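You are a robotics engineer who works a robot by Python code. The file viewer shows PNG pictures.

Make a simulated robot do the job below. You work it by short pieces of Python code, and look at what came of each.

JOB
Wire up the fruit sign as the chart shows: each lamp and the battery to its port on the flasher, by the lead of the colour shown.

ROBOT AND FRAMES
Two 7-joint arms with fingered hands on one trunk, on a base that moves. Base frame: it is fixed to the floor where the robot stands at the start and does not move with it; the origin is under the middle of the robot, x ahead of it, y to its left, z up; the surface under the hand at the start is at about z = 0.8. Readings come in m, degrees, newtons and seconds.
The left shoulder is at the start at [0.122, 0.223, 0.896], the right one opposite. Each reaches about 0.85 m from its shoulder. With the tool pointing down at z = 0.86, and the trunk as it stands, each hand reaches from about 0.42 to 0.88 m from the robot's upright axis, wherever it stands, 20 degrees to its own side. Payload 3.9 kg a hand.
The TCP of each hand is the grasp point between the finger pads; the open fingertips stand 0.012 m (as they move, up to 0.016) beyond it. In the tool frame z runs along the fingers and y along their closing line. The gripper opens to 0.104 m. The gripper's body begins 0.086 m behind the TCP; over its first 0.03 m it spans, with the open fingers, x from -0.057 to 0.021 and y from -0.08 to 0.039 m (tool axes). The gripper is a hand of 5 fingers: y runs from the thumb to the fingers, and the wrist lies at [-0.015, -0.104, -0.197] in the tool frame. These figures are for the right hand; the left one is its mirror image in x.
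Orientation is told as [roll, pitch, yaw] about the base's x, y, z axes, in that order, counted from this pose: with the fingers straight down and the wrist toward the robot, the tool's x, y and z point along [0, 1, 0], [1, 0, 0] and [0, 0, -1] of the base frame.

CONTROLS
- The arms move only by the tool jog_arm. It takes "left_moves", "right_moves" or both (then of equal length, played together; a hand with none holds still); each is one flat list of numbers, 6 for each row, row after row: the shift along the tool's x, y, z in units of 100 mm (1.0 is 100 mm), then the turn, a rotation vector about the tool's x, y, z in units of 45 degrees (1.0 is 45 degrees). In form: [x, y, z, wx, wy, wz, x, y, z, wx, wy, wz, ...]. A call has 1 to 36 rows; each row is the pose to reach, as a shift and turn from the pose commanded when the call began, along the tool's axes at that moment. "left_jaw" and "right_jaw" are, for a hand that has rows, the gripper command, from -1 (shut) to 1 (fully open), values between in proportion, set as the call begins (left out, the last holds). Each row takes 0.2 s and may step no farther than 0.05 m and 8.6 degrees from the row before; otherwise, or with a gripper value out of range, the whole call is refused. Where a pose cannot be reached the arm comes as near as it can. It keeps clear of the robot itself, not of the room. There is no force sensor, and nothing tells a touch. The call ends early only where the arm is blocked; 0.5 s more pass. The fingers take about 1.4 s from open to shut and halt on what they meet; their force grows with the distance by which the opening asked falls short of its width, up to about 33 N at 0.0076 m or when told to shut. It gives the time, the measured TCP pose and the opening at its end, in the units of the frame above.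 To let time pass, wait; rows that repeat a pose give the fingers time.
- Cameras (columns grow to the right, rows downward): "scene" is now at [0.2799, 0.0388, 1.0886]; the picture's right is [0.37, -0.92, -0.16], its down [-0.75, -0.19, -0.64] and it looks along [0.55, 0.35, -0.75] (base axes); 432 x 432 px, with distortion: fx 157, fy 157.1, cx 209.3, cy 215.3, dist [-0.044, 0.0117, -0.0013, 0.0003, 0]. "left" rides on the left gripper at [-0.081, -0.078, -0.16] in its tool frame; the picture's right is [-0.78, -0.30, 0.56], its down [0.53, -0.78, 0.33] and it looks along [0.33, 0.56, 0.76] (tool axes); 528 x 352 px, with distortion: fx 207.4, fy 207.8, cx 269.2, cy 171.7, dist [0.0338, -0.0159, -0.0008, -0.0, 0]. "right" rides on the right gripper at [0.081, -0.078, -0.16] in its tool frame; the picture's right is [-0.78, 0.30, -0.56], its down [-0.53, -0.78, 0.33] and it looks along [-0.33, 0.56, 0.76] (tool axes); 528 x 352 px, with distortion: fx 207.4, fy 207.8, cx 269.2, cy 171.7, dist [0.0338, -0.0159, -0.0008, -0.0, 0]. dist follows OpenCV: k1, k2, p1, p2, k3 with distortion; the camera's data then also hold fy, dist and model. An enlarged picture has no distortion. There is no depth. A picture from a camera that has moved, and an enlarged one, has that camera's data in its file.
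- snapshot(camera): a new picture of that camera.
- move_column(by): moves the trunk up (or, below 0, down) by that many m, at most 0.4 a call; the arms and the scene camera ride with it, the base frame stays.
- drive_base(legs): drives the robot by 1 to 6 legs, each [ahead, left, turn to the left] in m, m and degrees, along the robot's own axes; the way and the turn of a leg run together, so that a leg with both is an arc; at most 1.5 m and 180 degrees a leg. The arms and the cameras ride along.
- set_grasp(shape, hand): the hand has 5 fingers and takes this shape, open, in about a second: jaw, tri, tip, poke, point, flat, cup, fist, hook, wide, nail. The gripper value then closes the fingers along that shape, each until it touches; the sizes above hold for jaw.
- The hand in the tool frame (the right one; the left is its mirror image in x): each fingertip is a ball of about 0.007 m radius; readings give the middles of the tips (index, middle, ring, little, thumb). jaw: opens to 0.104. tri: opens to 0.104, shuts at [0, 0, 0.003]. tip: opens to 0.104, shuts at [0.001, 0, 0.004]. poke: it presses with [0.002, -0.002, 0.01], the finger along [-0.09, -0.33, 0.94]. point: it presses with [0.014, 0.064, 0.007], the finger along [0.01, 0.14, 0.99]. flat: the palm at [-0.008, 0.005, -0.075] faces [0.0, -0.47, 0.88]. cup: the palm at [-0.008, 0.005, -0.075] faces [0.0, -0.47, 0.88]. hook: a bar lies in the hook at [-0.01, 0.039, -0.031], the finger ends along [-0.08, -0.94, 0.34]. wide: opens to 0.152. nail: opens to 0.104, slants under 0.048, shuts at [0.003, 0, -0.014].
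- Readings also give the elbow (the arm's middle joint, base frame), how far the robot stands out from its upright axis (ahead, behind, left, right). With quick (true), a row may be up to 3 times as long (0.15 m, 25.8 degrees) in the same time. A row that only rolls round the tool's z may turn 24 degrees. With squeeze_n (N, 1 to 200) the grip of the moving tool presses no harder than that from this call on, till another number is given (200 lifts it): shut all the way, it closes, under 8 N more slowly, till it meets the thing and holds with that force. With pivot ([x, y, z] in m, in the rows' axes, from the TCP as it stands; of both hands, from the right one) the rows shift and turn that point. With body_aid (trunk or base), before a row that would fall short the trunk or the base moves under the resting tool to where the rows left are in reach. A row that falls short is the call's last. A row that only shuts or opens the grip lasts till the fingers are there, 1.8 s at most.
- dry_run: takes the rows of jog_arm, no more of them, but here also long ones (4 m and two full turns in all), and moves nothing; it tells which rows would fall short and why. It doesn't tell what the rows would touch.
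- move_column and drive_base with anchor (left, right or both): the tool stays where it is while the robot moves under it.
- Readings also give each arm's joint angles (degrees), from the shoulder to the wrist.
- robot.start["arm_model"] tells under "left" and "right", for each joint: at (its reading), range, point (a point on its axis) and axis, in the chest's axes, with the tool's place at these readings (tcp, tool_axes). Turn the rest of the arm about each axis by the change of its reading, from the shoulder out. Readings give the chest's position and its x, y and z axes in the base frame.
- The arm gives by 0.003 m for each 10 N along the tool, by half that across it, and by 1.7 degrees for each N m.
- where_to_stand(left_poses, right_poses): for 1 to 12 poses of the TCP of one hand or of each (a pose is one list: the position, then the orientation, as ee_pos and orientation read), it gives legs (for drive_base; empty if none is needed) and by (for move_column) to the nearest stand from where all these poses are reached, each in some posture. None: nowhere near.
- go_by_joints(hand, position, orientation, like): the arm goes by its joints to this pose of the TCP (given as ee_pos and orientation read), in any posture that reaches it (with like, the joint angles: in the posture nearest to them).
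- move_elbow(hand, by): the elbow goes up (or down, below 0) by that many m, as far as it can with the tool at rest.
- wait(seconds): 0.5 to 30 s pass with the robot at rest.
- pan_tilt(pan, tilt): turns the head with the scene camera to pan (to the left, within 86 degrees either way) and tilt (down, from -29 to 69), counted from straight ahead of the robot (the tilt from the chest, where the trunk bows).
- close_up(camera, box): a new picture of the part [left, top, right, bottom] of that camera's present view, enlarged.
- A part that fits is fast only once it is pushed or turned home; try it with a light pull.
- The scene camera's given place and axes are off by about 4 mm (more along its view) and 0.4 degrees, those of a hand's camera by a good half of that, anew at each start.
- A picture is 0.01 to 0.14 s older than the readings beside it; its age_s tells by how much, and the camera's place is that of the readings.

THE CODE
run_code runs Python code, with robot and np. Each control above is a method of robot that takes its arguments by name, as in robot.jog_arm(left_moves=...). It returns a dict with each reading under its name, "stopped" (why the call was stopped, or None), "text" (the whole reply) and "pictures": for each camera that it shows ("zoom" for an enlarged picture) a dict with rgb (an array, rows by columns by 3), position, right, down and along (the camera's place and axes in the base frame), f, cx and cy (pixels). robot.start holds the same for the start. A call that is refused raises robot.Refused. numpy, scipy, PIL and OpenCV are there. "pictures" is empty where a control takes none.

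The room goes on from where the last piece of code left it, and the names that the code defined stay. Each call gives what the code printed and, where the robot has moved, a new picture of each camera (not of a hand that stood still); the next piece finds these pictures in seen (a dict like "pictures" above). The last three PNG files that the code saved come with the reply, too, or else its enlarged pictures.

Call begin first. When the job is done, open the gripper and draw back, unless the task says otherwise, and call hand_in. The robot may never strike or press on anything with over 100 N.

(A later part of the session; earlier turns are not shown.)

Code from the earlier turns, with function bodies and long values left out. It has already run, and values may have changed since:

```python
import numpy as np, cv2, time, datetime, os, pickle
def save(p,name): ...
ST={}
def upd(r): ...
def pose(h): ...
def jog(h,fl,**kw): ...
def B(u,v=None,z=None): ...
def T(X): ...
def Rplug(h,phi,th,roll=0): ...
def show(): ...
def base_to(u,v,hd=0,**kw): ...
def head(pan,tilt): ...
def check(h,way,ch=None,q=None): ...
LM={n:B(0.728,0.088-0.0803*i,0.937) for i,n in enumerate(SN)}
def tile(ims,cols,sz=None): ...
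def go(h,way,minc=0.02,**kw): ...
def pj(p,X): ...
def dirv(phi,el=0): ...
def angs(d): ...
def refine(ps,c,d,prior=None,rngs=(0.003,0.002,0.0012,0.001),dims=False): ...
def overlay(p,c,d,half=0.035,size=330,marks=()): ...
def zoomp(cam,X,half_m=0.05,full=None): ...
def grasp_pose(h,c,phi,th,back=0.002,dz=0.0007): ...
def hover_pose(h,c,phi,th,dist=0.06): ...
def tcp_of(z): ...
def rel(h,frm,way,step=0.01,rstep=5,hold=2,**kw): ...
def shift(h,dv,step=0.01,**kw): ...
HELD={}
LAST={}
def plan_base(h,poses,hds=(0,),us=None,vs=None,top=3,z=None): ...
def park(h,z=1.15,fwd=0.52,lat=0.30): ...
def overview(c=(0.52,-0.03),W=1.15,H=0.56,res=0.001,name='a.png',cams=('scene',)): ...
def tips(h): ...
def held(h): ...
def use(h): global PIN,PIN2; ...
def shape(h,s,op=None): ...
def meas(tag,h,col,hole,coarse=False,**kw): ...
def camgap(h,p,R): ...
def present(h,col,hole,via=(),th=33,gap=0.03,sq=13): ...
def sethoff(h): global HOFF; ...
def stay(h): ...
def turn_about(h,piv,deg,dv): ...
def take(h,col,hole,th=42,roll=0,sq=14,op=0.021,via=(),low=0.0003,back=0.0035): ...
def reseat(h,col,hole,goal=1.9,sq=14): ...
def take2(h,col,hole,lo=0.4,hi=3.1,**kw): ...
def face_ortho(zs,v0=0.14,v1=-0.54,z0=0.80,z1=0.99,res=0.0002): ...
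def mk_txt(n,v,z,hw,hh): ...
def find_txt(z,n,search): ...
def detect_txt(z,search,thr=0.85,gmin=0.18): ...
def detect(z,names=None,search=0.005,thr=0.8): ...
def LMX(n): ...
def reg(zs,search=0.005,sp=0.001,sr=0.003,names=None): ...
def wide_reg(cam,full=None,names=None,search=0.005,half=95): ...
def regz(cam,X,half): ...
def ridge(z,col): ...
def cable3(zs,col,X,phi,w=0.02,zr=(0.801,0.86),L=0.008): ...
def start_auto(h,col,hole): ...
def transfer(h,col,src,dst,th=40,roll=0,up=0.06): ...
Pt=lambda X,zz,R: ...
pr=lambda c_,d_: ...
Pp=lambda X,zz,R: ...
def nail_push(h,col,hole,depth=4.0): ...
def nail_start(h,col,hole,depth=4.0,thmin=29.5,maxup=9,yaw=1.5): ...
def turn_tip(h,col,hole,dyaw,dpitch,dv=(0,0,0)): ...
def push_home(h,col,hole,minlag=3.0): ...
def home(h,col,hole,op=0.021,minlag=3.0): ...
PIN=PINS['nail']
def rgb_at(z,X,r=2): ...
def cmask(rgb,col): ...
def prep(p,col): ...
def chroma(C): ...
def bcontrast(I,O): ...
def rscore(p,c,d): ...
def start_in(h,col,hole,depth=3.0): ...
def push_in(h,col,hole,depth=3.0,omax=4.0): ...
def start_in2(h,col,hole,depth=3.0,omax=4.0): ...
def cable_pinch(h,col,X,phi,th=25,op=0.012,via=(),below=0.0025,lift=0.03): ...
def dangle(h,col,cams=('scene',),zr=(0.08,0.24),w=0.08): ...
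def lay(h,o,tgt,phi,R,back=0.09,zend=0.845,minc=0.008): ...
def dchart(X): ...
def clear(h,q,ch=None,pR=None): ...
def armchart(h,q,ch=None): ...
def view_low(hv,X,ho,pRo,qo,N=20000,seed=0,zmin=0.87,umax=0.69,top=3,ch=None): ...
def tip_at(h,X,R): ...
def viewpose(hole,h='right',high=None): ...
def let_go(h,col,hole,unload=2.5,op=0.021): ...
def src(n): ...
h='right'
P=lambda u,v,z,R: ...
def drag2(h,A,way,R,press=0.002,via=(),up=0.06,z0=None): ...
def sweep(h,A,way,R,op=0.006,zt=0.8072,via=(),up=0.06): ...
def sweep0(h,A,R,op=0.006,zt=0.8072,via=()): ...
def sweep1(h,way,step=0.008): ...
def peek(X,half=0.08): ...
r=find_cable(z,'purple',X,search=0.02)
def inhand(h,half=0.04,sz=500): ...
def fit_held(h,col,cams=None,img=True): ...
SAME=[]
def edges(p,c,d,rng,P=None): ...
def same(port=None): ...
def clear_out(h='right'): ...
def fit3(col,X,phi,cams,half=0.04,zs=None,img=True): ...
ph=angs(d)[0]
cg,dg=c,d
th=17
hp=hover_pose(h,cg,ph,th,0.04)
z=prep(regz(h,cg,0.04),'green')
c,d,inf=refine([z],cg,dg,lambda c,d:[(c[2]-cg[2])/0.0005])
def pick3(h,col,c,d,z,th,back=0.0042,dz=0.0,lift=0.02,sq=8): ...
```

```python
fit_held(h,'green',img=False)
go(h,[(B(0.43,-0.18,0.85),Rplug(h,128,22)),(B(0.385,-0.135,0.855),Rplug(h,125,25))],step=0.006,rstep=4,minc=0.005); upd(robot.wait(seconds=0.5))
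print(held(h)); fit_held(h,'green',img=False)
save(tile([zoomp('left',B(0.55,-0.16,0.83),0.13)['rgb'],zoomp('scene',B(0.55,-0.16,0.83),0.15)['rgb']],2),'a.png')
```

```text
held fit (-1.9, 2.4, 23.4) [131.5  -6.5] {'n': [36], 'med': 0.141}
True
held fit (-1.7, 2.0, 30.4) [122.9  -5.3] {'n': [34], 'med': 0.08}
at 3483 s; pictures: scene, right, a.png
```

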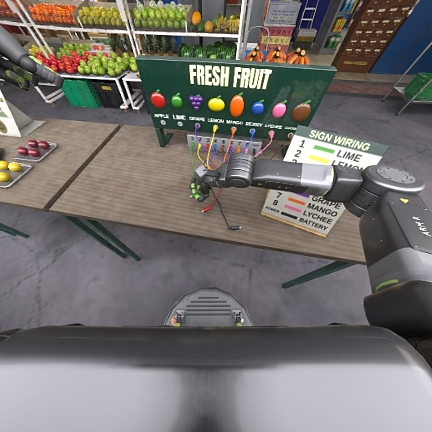

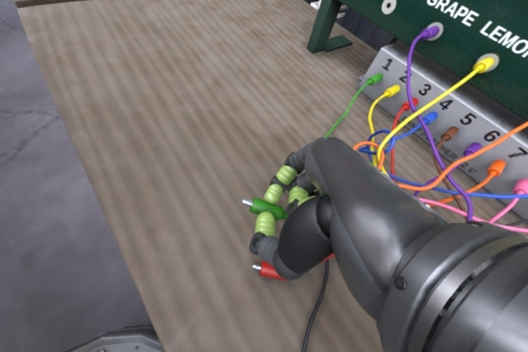

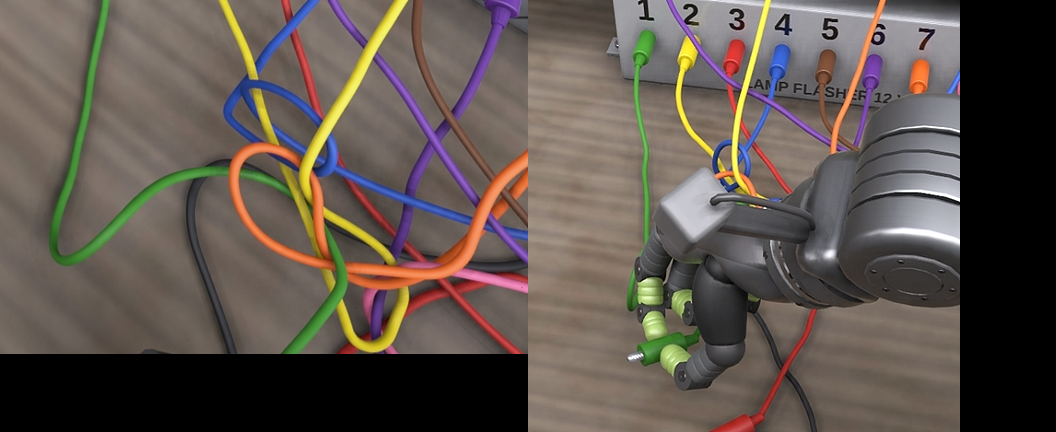

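```python
W=[(B(0.36,-0.075,0.86),Rplug(h,122,25)),(B(0.41,0.0,0.87),Rplug(h,105,25))]; print(check(h,W)[:3])
go(h,W,step=0.006,rstep=4,minc=0.005); upd(robot.wait(seconds=0.5))
print(held(h)); fit_held(h,'green',img=False)
save(tile([zoomp('left',B(0.55,-0.14,0.83),0.13)['rgb'],zoomp('scene',B(0.55,-0.16,0.83),0.15)['rgb']],2),'a.png')
```

```text
((0.09, 'upper', 'chart'), np.float64(0.0), 26)
True
held fit (-2.2, 2.3, 21.4) [106.8   3.7] {'n': [33], 'med': 0.122}
at 3489 s; pictures: scene, right, a.png
```

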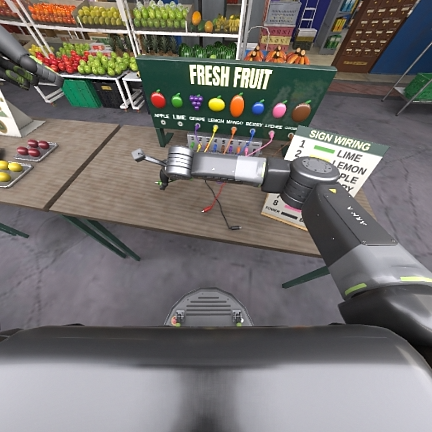

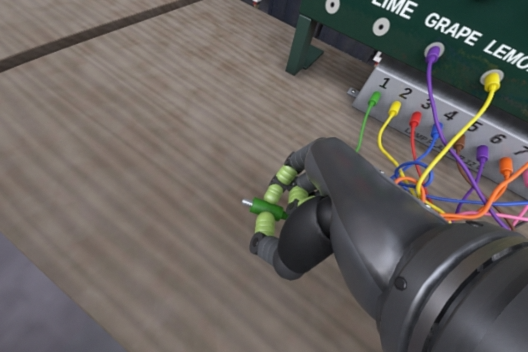

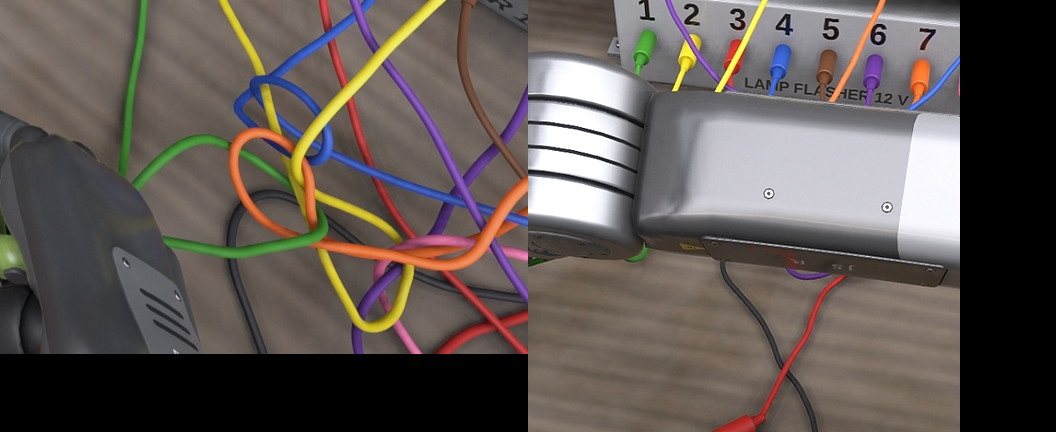

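```python
go(h,[(B(0.48,0.02,0.90),Rplug(h,80,27)),(B(0.54,0.02,0.94),Rplug(h,55,30))],step=0.008,rstep=4,minc=0.005); print(held(h))
r=base_to(-0.06,0.0,0,anchor='right'); print(r['stopped'],held(h))
go(h,[(B(0.58,0.01,0.955),Rplug(h,20,31))],step=0.008,rstep=4,minc=0.005)
r=base_to(-0.02,0.27,0,anchor='right'); print(r['stopped'],held(h)); head(-25,42); fit_held(h,'green',img=False); show()
save(cv2.resize(zoomp('scene',B(0.58,-0.12,0.85),0.19)['rgb'],(800,800)),'a.png')
```

```text
NOT RUN ((0.12, 'palm', 'table'), np.float64(0.0081), 0, array([  96.,  -23.,  -94.,   34., -131.,   74.,  -60.]))
Traceback (most recent call last):
  File "code355", line 1, in <module>
    go(h,[(B(0.48,0.02,0.90),Rplug(h,80,27)),(B(0.54,0.02,0.94),Rplug(h,55,30))],step=0.008,rstep=4,minc=0.005); print(held(h))
    ~~^^^^^^^^^^^^^^^^^^^^^^^^^^^^^^^^^^^^^^^^^^^^^^^^^^^^^^^^^^^^^^^^^^^^^^^^^^^^^^^^^^^^^^^^^^^^^^^^^^^^^^^^^
  File "code15", line 5, in go
    print('NOT RUN',c); raise RuntimeError('check failed')
                        ^^^^^^^^^^^^^^^^^^^^^^^^^^^^^^^^^^
RuntimeError: check failed
at 3489 s; pictures: none, as the robot has not moved
```

```python
go(h,[(B(0.46,0.015,0.90),Rplug(h,85,27))],step=0.008,rstep=4,minc=0.005); print(held(h))
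r=base_to(-0.08,0.0,0,anchor='right'); print(r['stopped'],held(h))
go(h,[(B(0.53,0.02,0.94),Rplug(h,55,30)),(B(0.58,0.01,0.955),Rplug(h,20,31))],step=0.008,rstep=4,minc=0.005)
r=base_to(-0.02,0.27,0,anchor='right'); print(r['stopped'],held(h)); head(-25,42); fit_held(h,'green',img=False); show()
save(cv2.resize(zoomp('scene',B(0.58,-0.12,0.85),0.19)['rgb'],(800,800)),'a.png')
```

```text
True
None True
None True
held fit (-1.8, 1.8, 25.5) [17.   5.5] {'n': [33], 'med': 0.097}
left T [0.4971 0.5758 1.1911] o [-40.1, -0.1, 68.5] open 0.0286 q [108.8, 65.2, -62.8, 110.0, 69.9, -89.5, 98.5] elb [0.1593 0.7823 1.1554]
right T [0.5791 0.0064 0.954 ] o [31.0, 0.0, -46.9] open 0.0057 q [96.2, 47.3, -90.1, 104.8, -136.1, 92.6, -43.0] elb [ 0.254  -0.1774  1.1165]
base T [-0.0242  0.2667] 0.25 chest [-0.0231  0.268   1.1164] trav [-0.231, 0.16] t 3510.6
at 3511 s; pictures: scene, right, left, a.png
```

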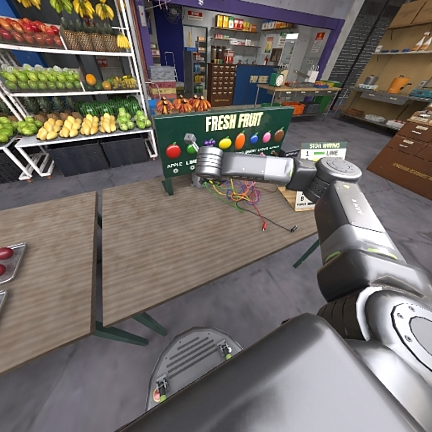

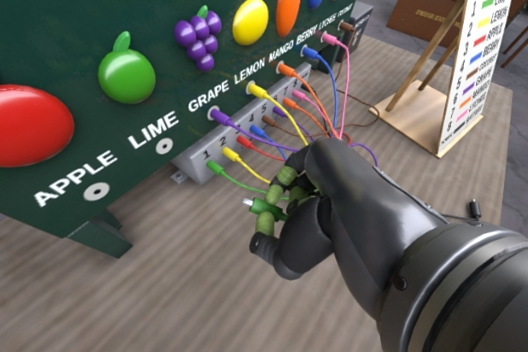

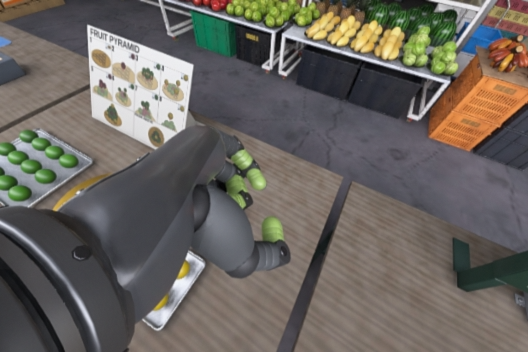

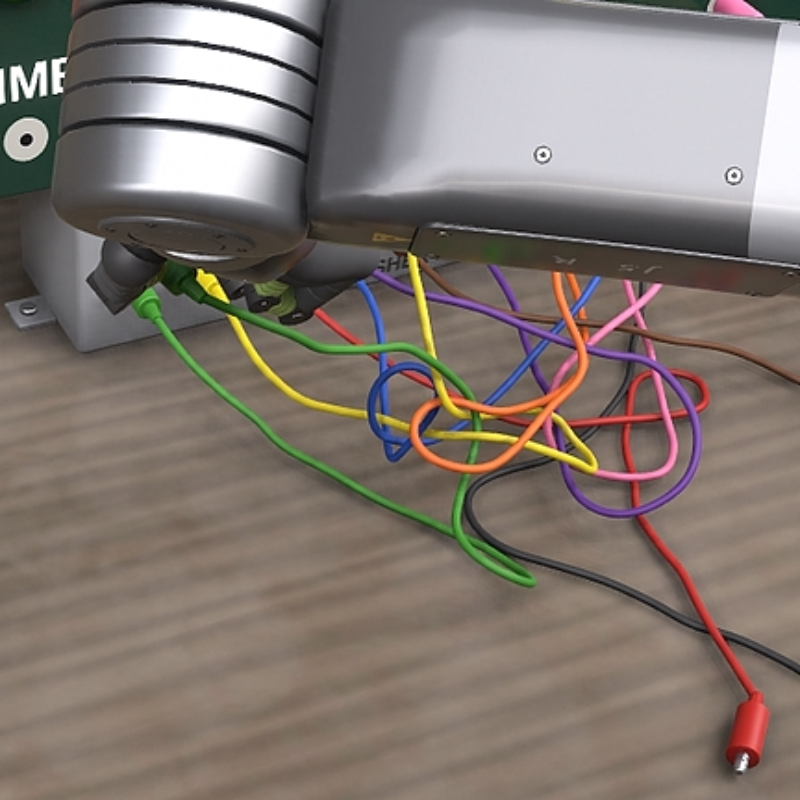

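```python
same('p1'); print(T(viewpose('lime',h)[0]))
present(h,'green','lime',via=[],th=32)
```

```text
[0.645  0.2628 1.0453]
first tip [-31.7   0.2   1.1] ang 2.9 16.5 hold (-4.0, 1.6, 15.5) n [16, 16] med 0.08 reg [8, 15] op 5.7
second tip [-31.3  -0.4   0.7] ang 0.1 13.9 hold (-3.4, 1.9, 18.1) n [16, 16] med 0.11 reg [8, 15] op 5.7
at 3517 s; pictures: scene, right, left, a.png
```

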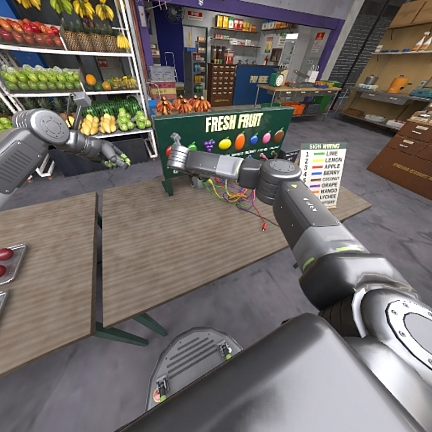

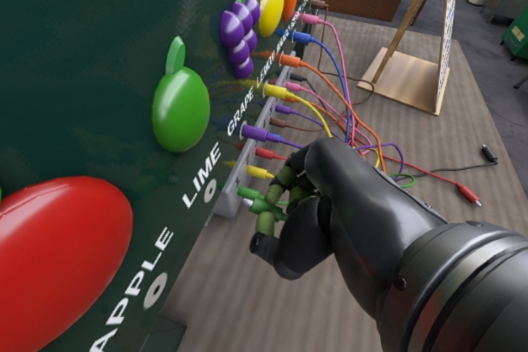

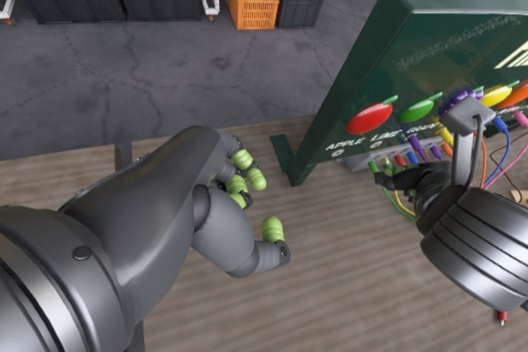

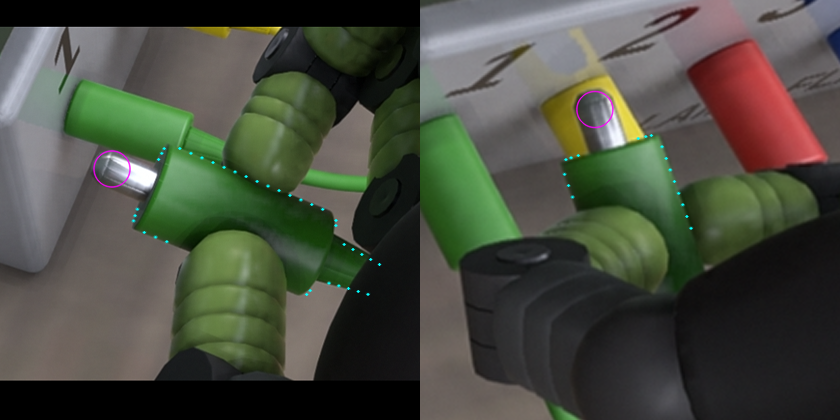

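```python
SAME[:]=[(LM['p1']-dirv(0)*0.004,LM['p1']-dirv(0)*0.024,0.0085),(LM['p1']-dirv(0)*0.024,LM['p1']-dirv(0)*0.05,0.005)]
meas('chk',h,'green','lime')
ok=nail_start(h,'green','lime',depth=3.7,thmin=30,maxup=14.5,yaw=2.5); print(ok)
```

```text
chk tip [-31.6   0.2   1. ] ang 2.6 15.9 hold (-3.9, 1.7, 16.1) n [20, 16] med 0.09 reg [8, 15] op 5.7
lean 30 camera gap at start 0.0391
near tip [-6.8  0.7  1.2] ang 2.8 13.9 hold (-3.3, 2.1, 16.3) n [17, 14] med 0.06 reg [5, 10] op 5.7
servo tip [-2.6 -0.1  1. ] ang 4.8 17.6 hold (-3.9, 1.6, 12.6) n [18, 12] med 0.06 reg [6, 11] op 5.7
servo tip [-2.3  1.3  1.1] ang 6.7 20.7 hold (-4.3, 1.2, 9.5) n [18, 12] med 0.09 reg [5, 11] op 5.7
servo tip [-1.1  0.4  0.4] ang 6.7 19.8 hold (-4.3, 1.7, 10.3) n [21, 12] med 0.09 reg [5, 11] op 5.7
push 1.4 tip [0.3 0.9 1.4] ang 6.7 19.3 hold (-2.9, 2.1, 10.7) n [19, 13] med 0.09 reg [6, 11] op 5.7
push 0.0 tip [ 2.4 -0.8 -2.2] ang 0.9 7.8 hold (-1.2, 3.0, 22.4) n [22, 10] med 0.10 reg [6, 11] op 5.7
push 1.7 tip [ 2.1 -0.3 -1.1] ang 2.7 10.3 hold (-1.1, 2.4, 19.9) n [17, 14] med 0.14 reg [6, 10] op 5.7
push 1.7 tip [0.2 0.9 1.8] ang 9.7 24.6 hold (-3.9, 0.6, 5.2) n [17, 12] med 0.15 reg [4, 10] op 5.7
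push 0.0 tip [0.8 1.2 1.9] ang 8.3 20.5 hold (-2.8, 1.2, 9.5) n [18, 13] med 0.08 reg [3, 10] op 5.7
push 0.0 tip [0.  1.5 2.5] ang 10.5 27.8 hold (-2.4, 1.2, 2.0) n [18, 12] med 0.15 reg [4, 10] op 5.8
push 0.0 tip [1.3 0.9 1.1] ang 7.4 22.4 hold (-2.9, 1.2, 7.8) n [18, 13] med 0.09 reg [5, 10] op 5.7
push 1.7 tip [0.2 1.5 2.3] ang 11.0 28.6 hold (-2.2, 0.6, 1.2) n [16, 13] med 0.16 reg [4, 11] op 6.0
camera gap 0.0291
False
at 3527 s; pictures: scene, right, a.png
```

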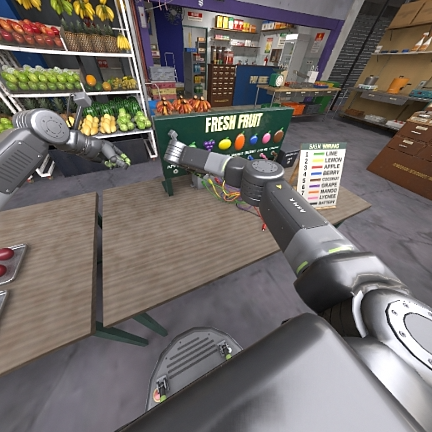

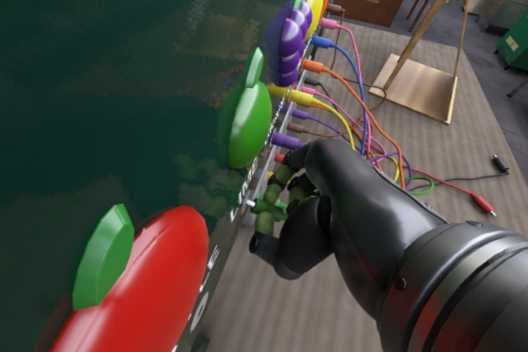

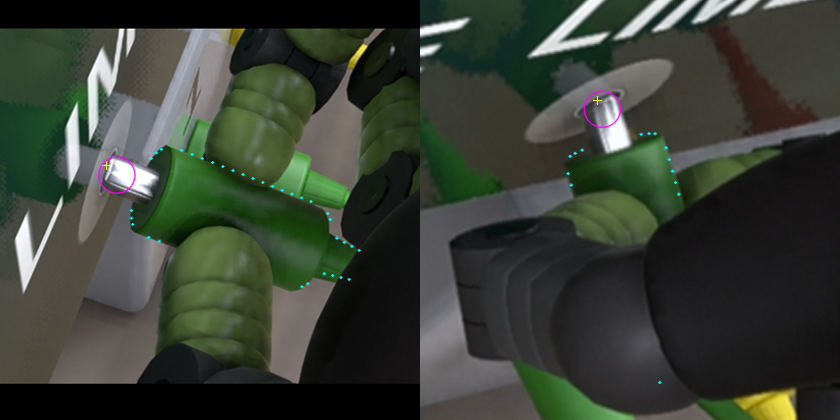

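```python
def look2(X,half=0.02,cams=('right','left'),name='b.png'):
    ims=[]
    for cam in cams:
        z=regz(cam,X,max(half,0.03)); ims.append(overlay(z,X+[0,0,5.],dirv(0),half,600,[X]))
    save(tile(ims,len(ims)),name)
def crop(z,X,half,size=600):
    x=pj(z,X); r=half*z['f']/((X-z['position'])@z['along']); M=np.array([[size/2/r,0,size/2-x[0]*size/2/r],[0,size/2/r,size/2-x[1]*size/2/r]])
    return cv2.warpAffine(z['rgb'],M,(size,size),flags=cv2.INTER_CUBIC)
X=LM['lime']-dirv(0)*0.01
save(tile([crop(zoomp(cam,X,0.03),X,0.022) for cam in ('right','left')],2),'b.png')
save(cv2.resize(zoomp('scene',B(0.60,-0.10,0.86),0.17)['rgb'],(700,700)),'c.png')
```

```text
at 3527 s; pictures: b.png, c.png
```

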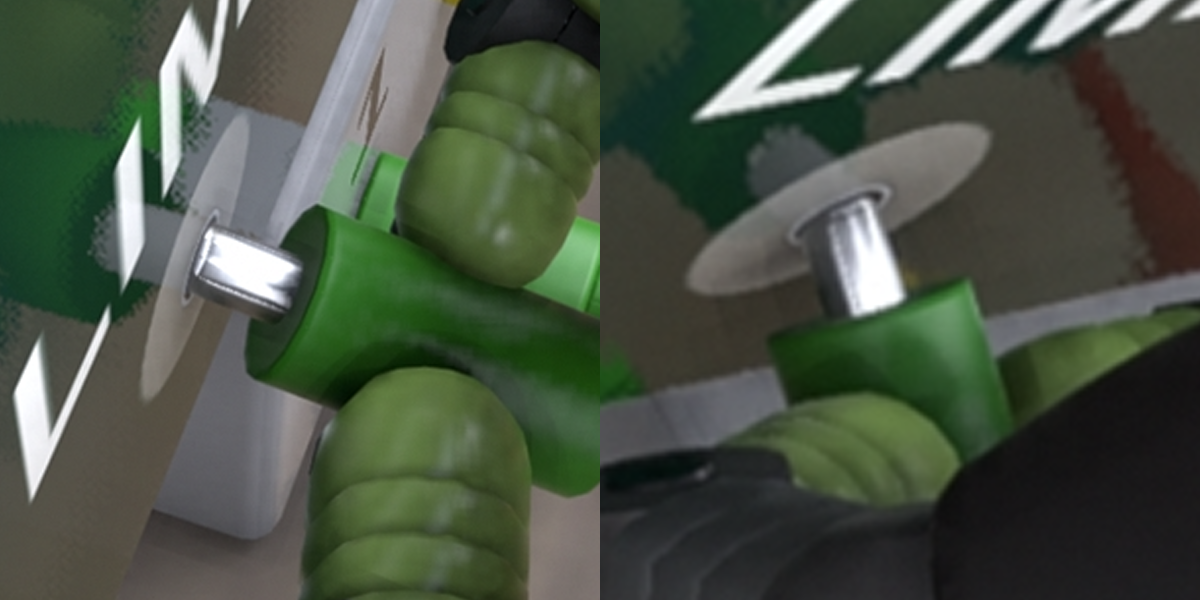

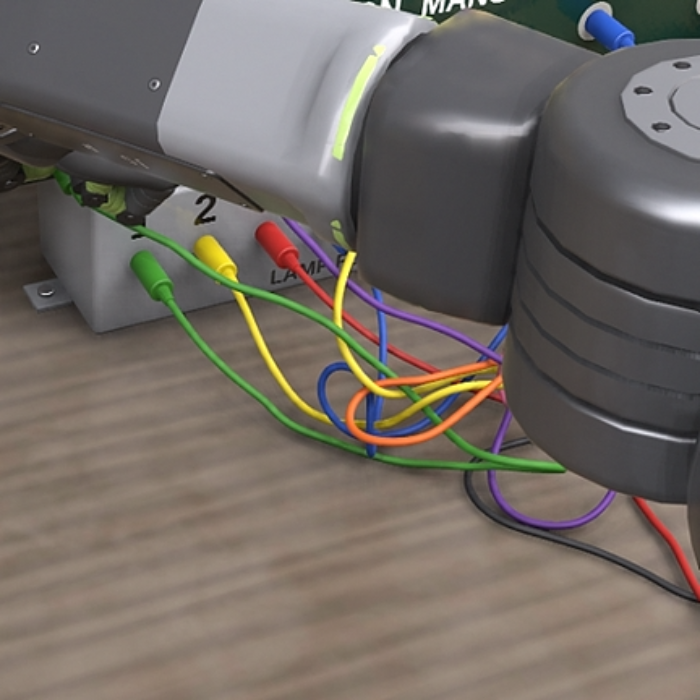

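```python
def tm(tag,col,hole):
    try: return meas(tag,h,col,hole,coarse=True)
    except RuntimeError: return None
for k in range(2):
    shift(h,B(0.0003,0.0007,0.0025),0.002); tm('lever','green','lime')
save(tile([crop(zoomp(cam,X,0.03),X,0.022) for cam in ('right','left')],2),'b.png'); print(camgap(h,*pose(h)))
```

```text
lever tip [-0.4  2.6  3.8] ang 8.8 25.8 hold (-3.2, -2.1, 4.0) n [15, 6] med 0.13 reg [1, 11] op 5.9
lever tip [1.6 0.2 1. ] ang 4.8 12.2 hold (-3.9, -2.7, 17.9) n [10, 7] med 0.06 reg [1, 11] op 5.8
0.026151371578363638
at 3529 s; pictures: scene, right, a.png, b.png
```

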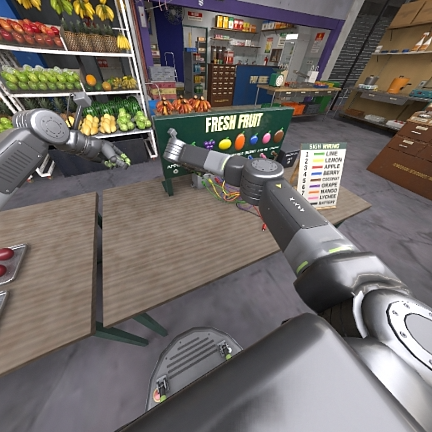

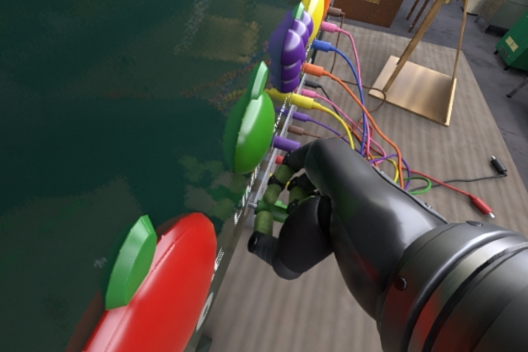

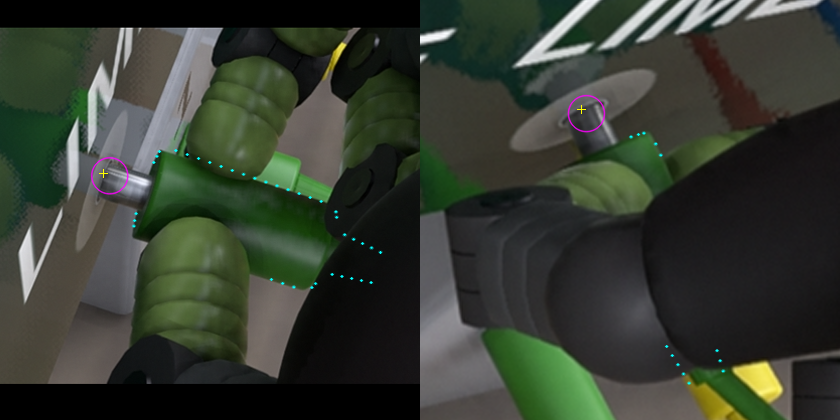

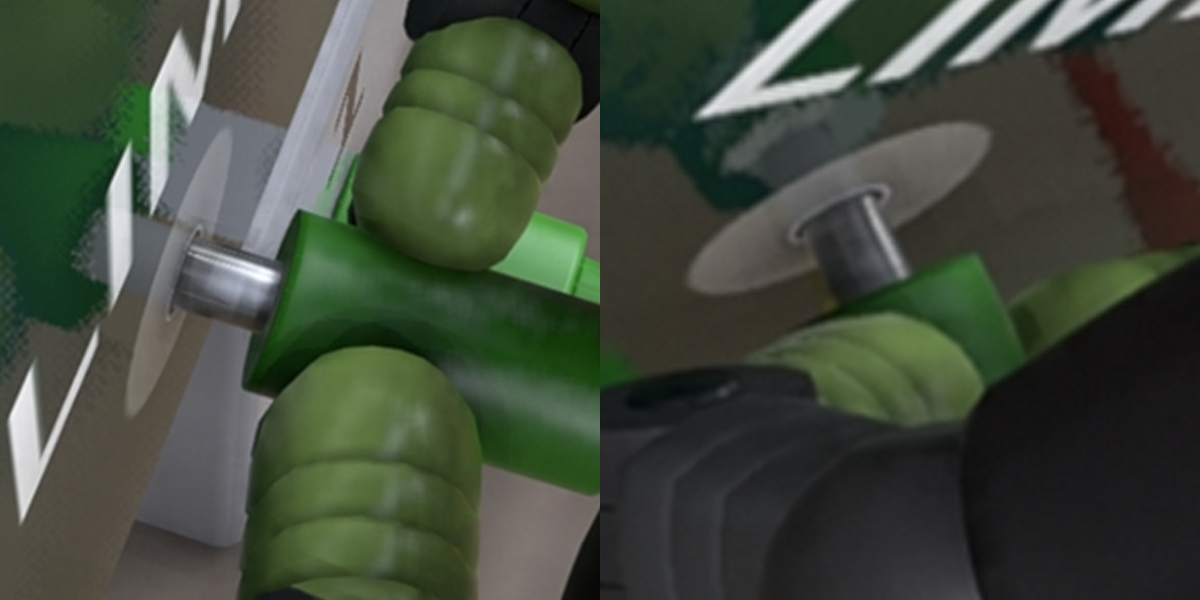

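```python
shift(h,B(0.0002,0.0006,0.0018),0.002); tm('lever','green','lime')
shift(h,B(0.0018,0.0002,0.0005),0.002); tm('push','green','lime')
save(tile([crop(zoomp(cam,X,0.03),X,0.022) for cam in ('right','left')],2),'b.png'); print(camgap(h,*pose(h)),tips(h))
```

```text
lever tip [ 1.9 -1.5 -0.6] ang 0.4 5.1 hold (-4.1, -2.5, 25.0) n [9, 6] med 0.10 reg [1, 11] op 5.8
push tip [ 3.  -1.5 -1.1] ang 4.0 3.8 hold (-5.5, -2.9, 26.3) n [9, 7] med 0.05 reg [0, 11] op 5.8
0.02648388770440403 [  5.5   9.2 -12.7   4.9 -13.3 -15.6]
at 3531 s; pictures: scene, a.png, b.png
```

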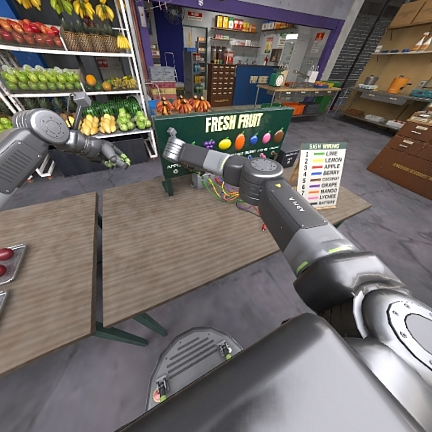

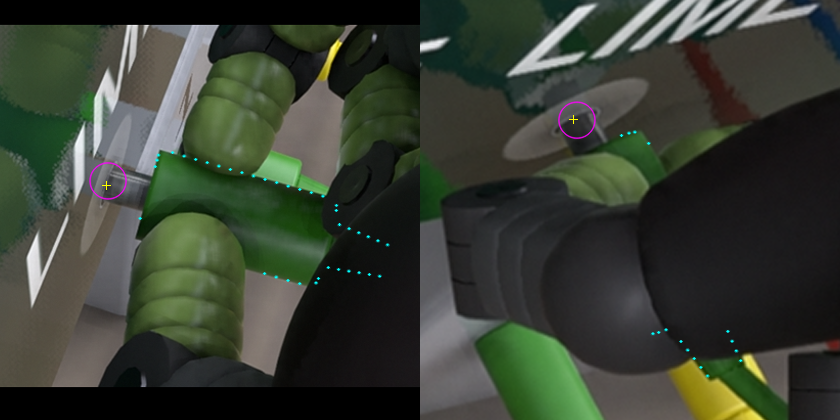

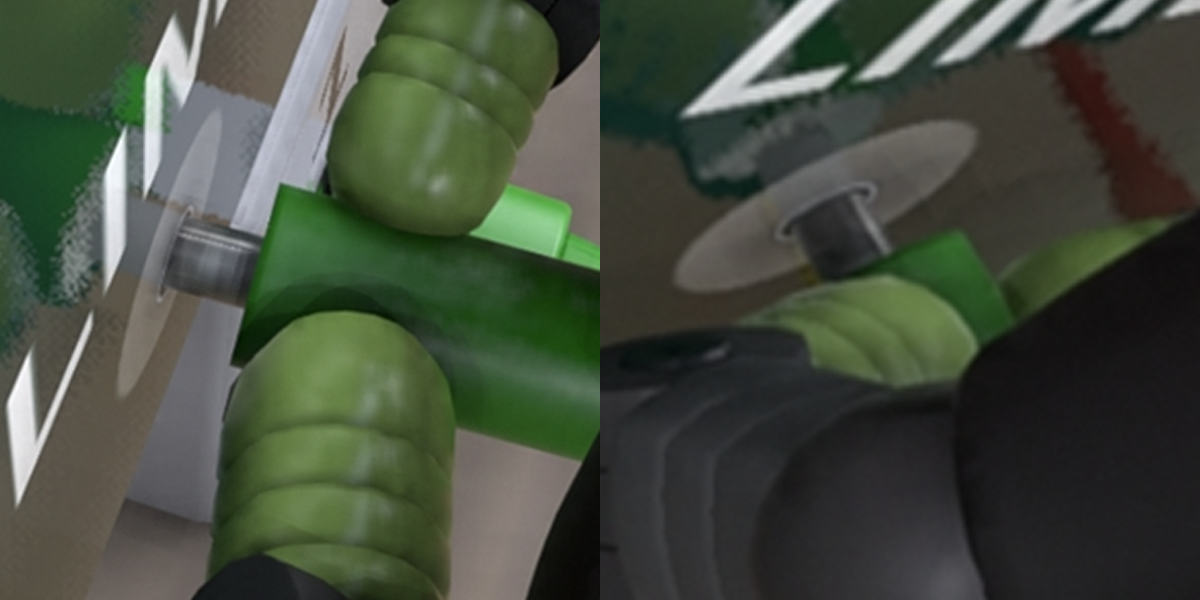

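```python
shift(h,B(0.002,0.0003,0.0),0.002); tm('push','green','lime')
save(tile([crop(zoomp(cam,X,0.03),X,0.022) for cam in ('right','left')],2),'b.png'); print(camgap(h,*pose(h)),tips(h))
```

```text
push tip [2.1 4.  4.1] ang 10.3 8.2 hold (-1.9, -4.5, 21.9) n [7, 9] med 0.09 reg [0, 9] op 5.5
0.022766055241789155 [  5.5   9.2 -12.7   3.8 -12.7 -15.5]
at 3532 s; pictures: scene, a.png, b.png
```

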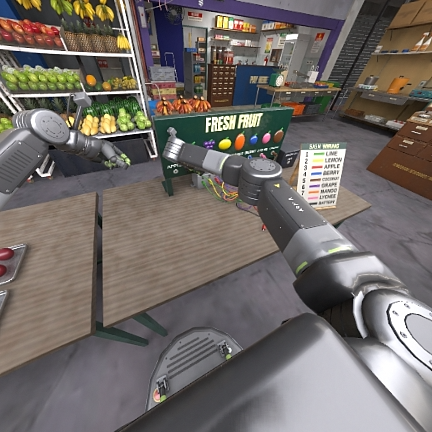

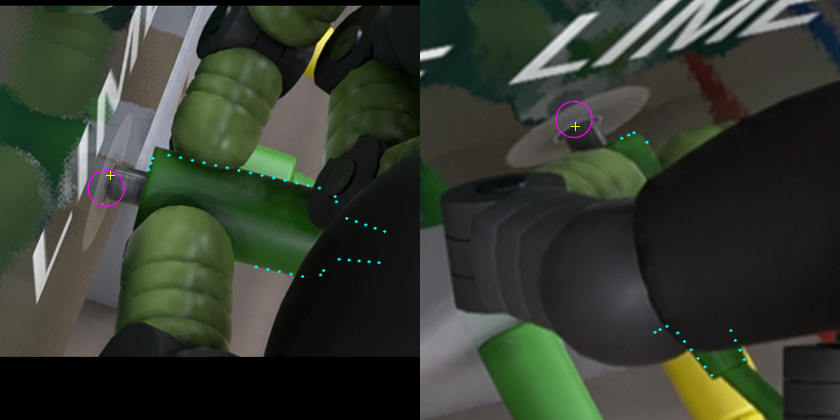

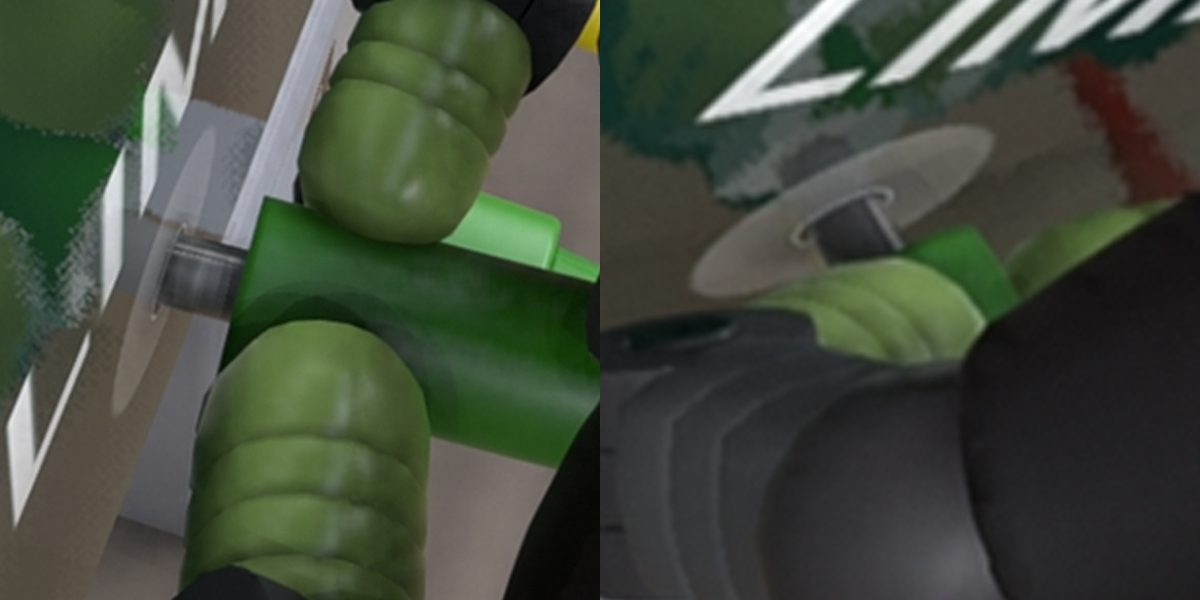

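```python
print(let_go(h,'green','lime',unload=1.5,op=0.024))
```

```text
seat lime green tip [3.4 0.1 1.4] ang 5.9 8.2 {'n': [31, 13], 'med': 0.113, 'sc': [0.5, 0.19]}
[3.4209 0.1331 1.3557]
at 3537 s; pictures: scene, right, a.png
```

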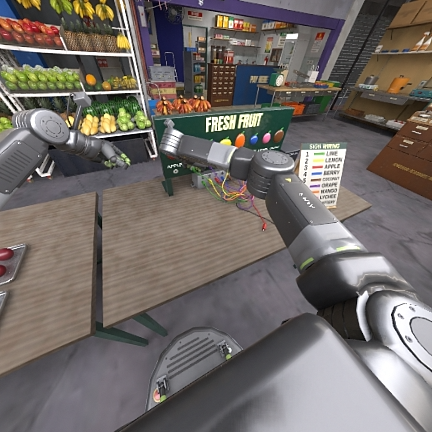

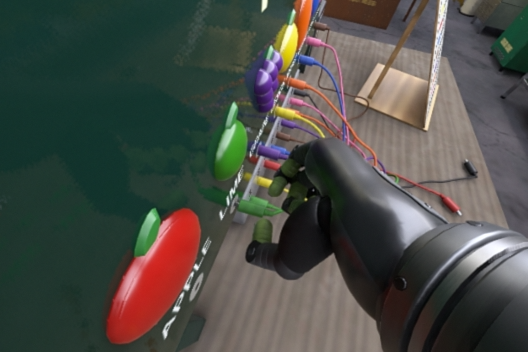

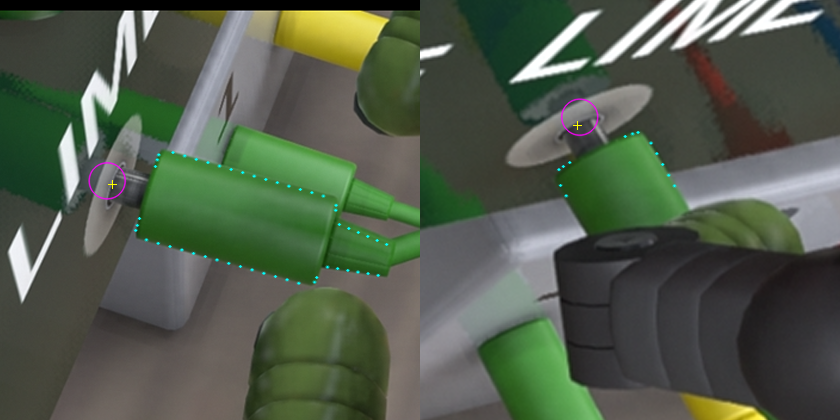

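```python
o=take2(h,'green','lime',lo=0.0,hi=2.6,low=0.0008); print(o,tips(h))
```

```text
seat lime green tip [ 3.5 -0.3  0. ] ang 3.4 2.6 {'n': [37, 49], 'med': 0.111, 'sc': [0.57, 0.76]}
regrasp err [ 0.0265 -0.1247  0.7956] 6
held tip [ 3.3  0.1 -0.3] ang 5.0 0.7 hold (0.4, 3.2, 41.6) n [16, 15] med 0.13 reg [9, 14] op 7.1
(0.4, 3.2, 41.6) [  0.8   9.8   3.8  -0.1 -12.    1.8]
at 3550 s; pictures: scene, right, left, a.png
```

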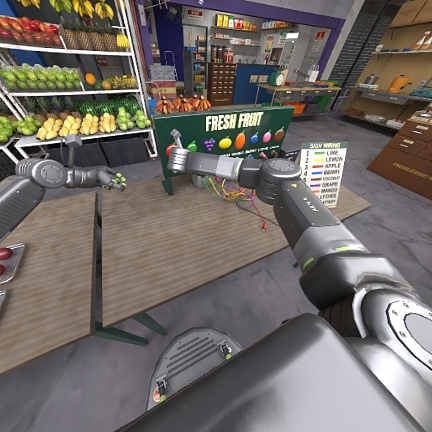

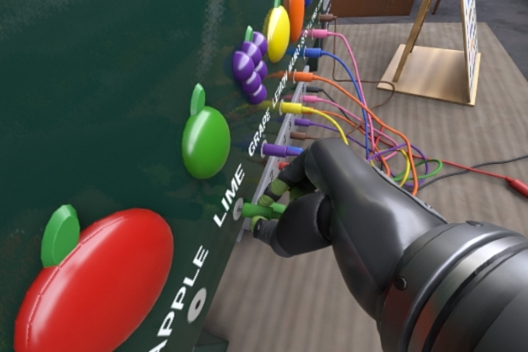

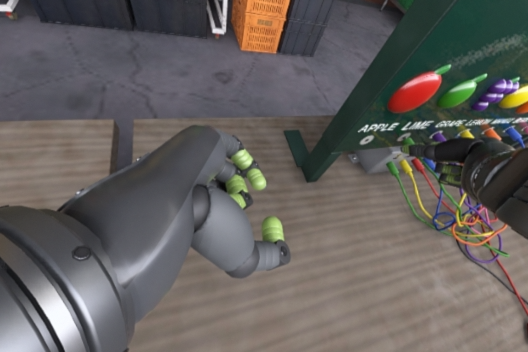

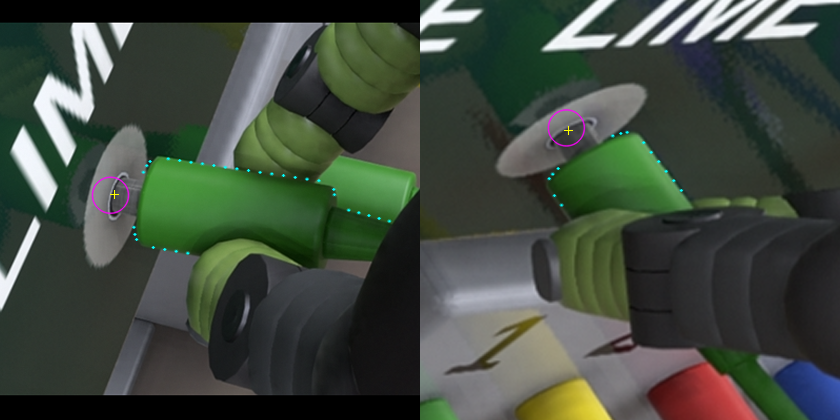

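```python
print(home(h,'green','lime'))
```

```text
push 2.0 tip [ 3.3  0.1 -0.4] ang 6.3 1.2 hold (0.5, 2.4, 41.0) n [16, 14] med 0.10 reg [8, 14] op 7.1
push 2.0 tip [3.3 0.4 0.1] ang 7.0 3.9 hold (0.0, 1.6, 38.1) n [15, 15] med 0.08 reg [8, 14] op 7.5
push 2.0 tip [4.4 0.4 0.4] ang 5.9 1.9 hold (0.9, 1.9, 40.0) n [13, 13] med 0.07 reg [9, 14] op 8.2
push 2.0 tip [4.8 0.5 0.6] ang 5.5 0.8 hold (0.8, 0.9, 41.2) n [13, 11] med 0.07 reg [9, 14] op 8.2
push 2.0 tip [9.  0.6 1. ] ang 1.2 4.8 hold (-1.9, -0.4, 37.3) n [9, 18] med 0.15 reg [9, 12] op 7.5
push 1.5 tip [22.  -0.7 10.2] ang -2.2 4.4 hold (0.9, 9.7, 38.3) n [3, 2] med 0.02 reg [7, 12] op 7.5
Traceback (most recent call last):
  File "code365", line 1, in <module>
    print(home(h,'green','lime'))
          ~~~~^^^^^^^^^^^^^^^^^^
  File "code218", line 10, in home
    ok=push_home(h,col,hole,minlag); e=let_go(h,col,hole,unload=float(np.clip(LAST['lag']*0.3,0.3,1.5)),op=op)
  File "code218", line 5, in push_home
    e2=push(h,col,hole,st,np.radians(yaw)*24*0.6,np.radians(pit)*24*0.5); lag+=st-(e2[0]-e[0]); e=e2; extra+=flush
RuntimeError: poor fit
at 3556 s; pictures: scene, right, a.png
```

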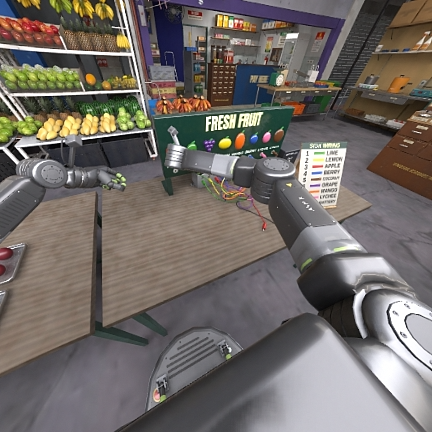

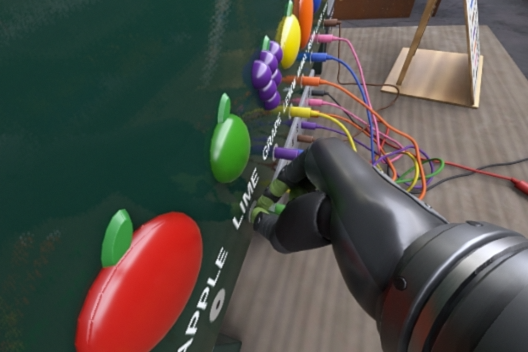

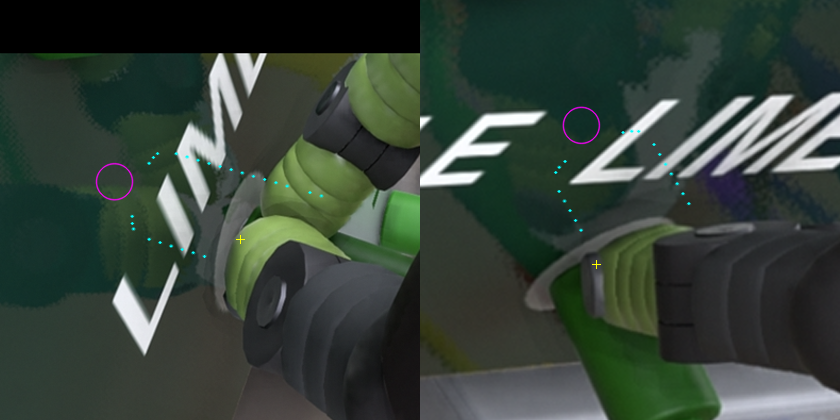

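```python
shift(h,B(-0.003,0,0.005),0.002)
print(let_go(h,'green','lime',unload=0,op=0.021))
```

```text
seat lime green tip [ 7.9 -0.4  0.5] ang -2.5 4.4 {'n': [35, 40], 'med': 0.113, 'sc': [0.54, 0.62]}
[ 7.8828 -0.3559  0.5266]
at 3562 s; pictures: scene, right, a.png
```

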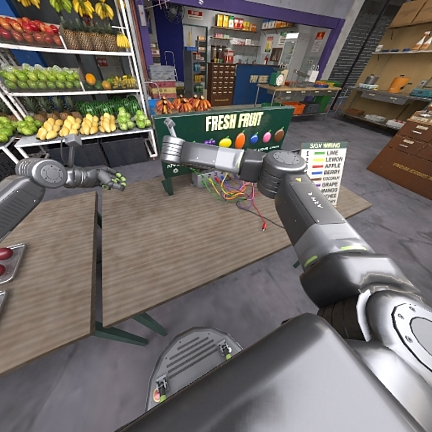

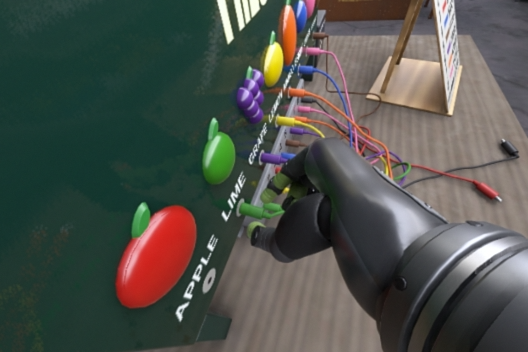

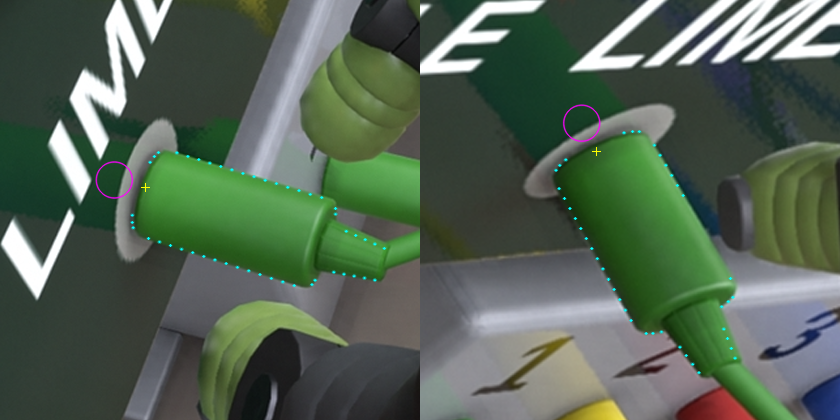

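```python
o=take2(h,'green','lime',lo=1.0,hi=2.9,low=0.0013); print(o,tips(h))
print(home(h,'green','lime',minlag=3.5))
```

```text
seat lime green tip [ 8.  -0.   0.4] ang -1.4 4.0 {'n': [39, 47], 'med': 0.132, 'sc': [0.56, 0.72]}
regrasp err [-0.4162 -1.066   0.5323] 6
regrasp err [ 0.0798 -0.425  -0.4521]
held tip [7.8 0.2 0. ] ang 0.9 0.6 hold (3.0, 3.2, 41.5) n [12, 12] med 0.06 reg [9, 14] op 9.3
again with 0.00082
seat lime green tip [ 8.  -0.2  0.1] ang 0.3 1.3 {'n': [36, 47], 'med': 0.105, 'sc': [0.49, 0.72]}
regrasp err [ 0.1541  0.0331 -0.9468] 6
held tip [7.8 0.3 0. ] ang 2.8 0.7 hold (1.7, 3.1, 41.2) n [11, 14] med 0.05 reg [9, 14] op 11.0
(1.7, 3.1, 41.2) [  1.7  10.7   4.1  -0.6 -12.3   2. ]
push 2.0 tip [ 7.9  0.3 -0. ] ang 3.5 -0.0 hold (1.4, 2.5, 41.9) n [11, 12] med 0.08 reg [9, 14] op 11.0
push 2.0 tip [ 8.   0.4 -0.2] ang 3.9 -0.8 hold (1.1, 2.0, 42.5) n [10, 11] med 0.08 reg [8, 14] op 10.1
push 2.0 tip [ 8.8  0.1 -0.4] ang 2.8 -0.4 hold (1.5, 1.5, 42.2) n [10, 11] med 0.06 reg [8, 14] op 10.1
push 1.5 tip [ 8.9  0.  -0.3] ang 0.9 -0.6 hold (1.6, 1.5, 42.4) n [11, 11] med 0.06 reg [8, 14] op 10.3
lag 6.4
seat lime green tip [ 8.8 -0.2  0.3] ang -0.2 1.3 {'n': [32, 35], 'med': 0.087, 'sc': [0.53, 0.54]}
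SEATED lime green
True
at 3589 s; pictures: scene, right, a.png
```

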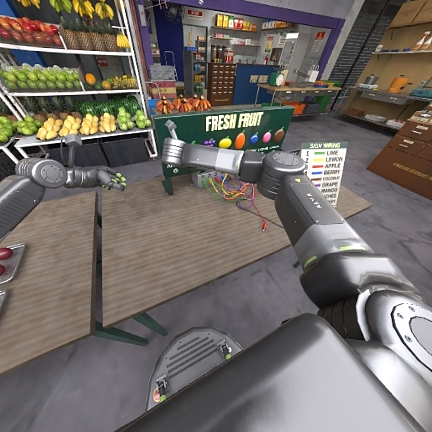

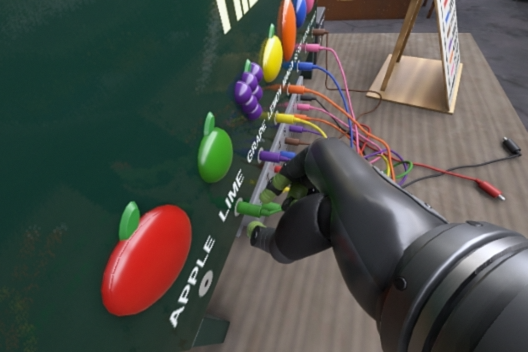

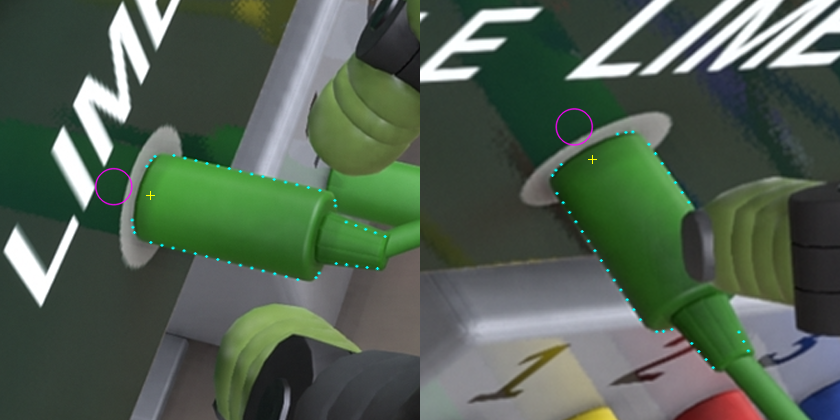

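```python
same(); clear_out(); park('left',z=1.19); park('right',z=1.2,lat=0.33)
base_to(-0.14,-0.1,0); head(-10,48)
ps=overview(c=(0.50,-0.17),W=0.56,H=0.46,res=0.0006)
z1=zoomp('scene',B(0.55,-0.2,0.82),0.13); save(cv2.resize(z1['rgb'],(1000,1000),interpolation=cv2.INTER_CUBIC),'b.png')
```

```text
at 3602 s; pictures: scene, right, left, a.png, b.png
```

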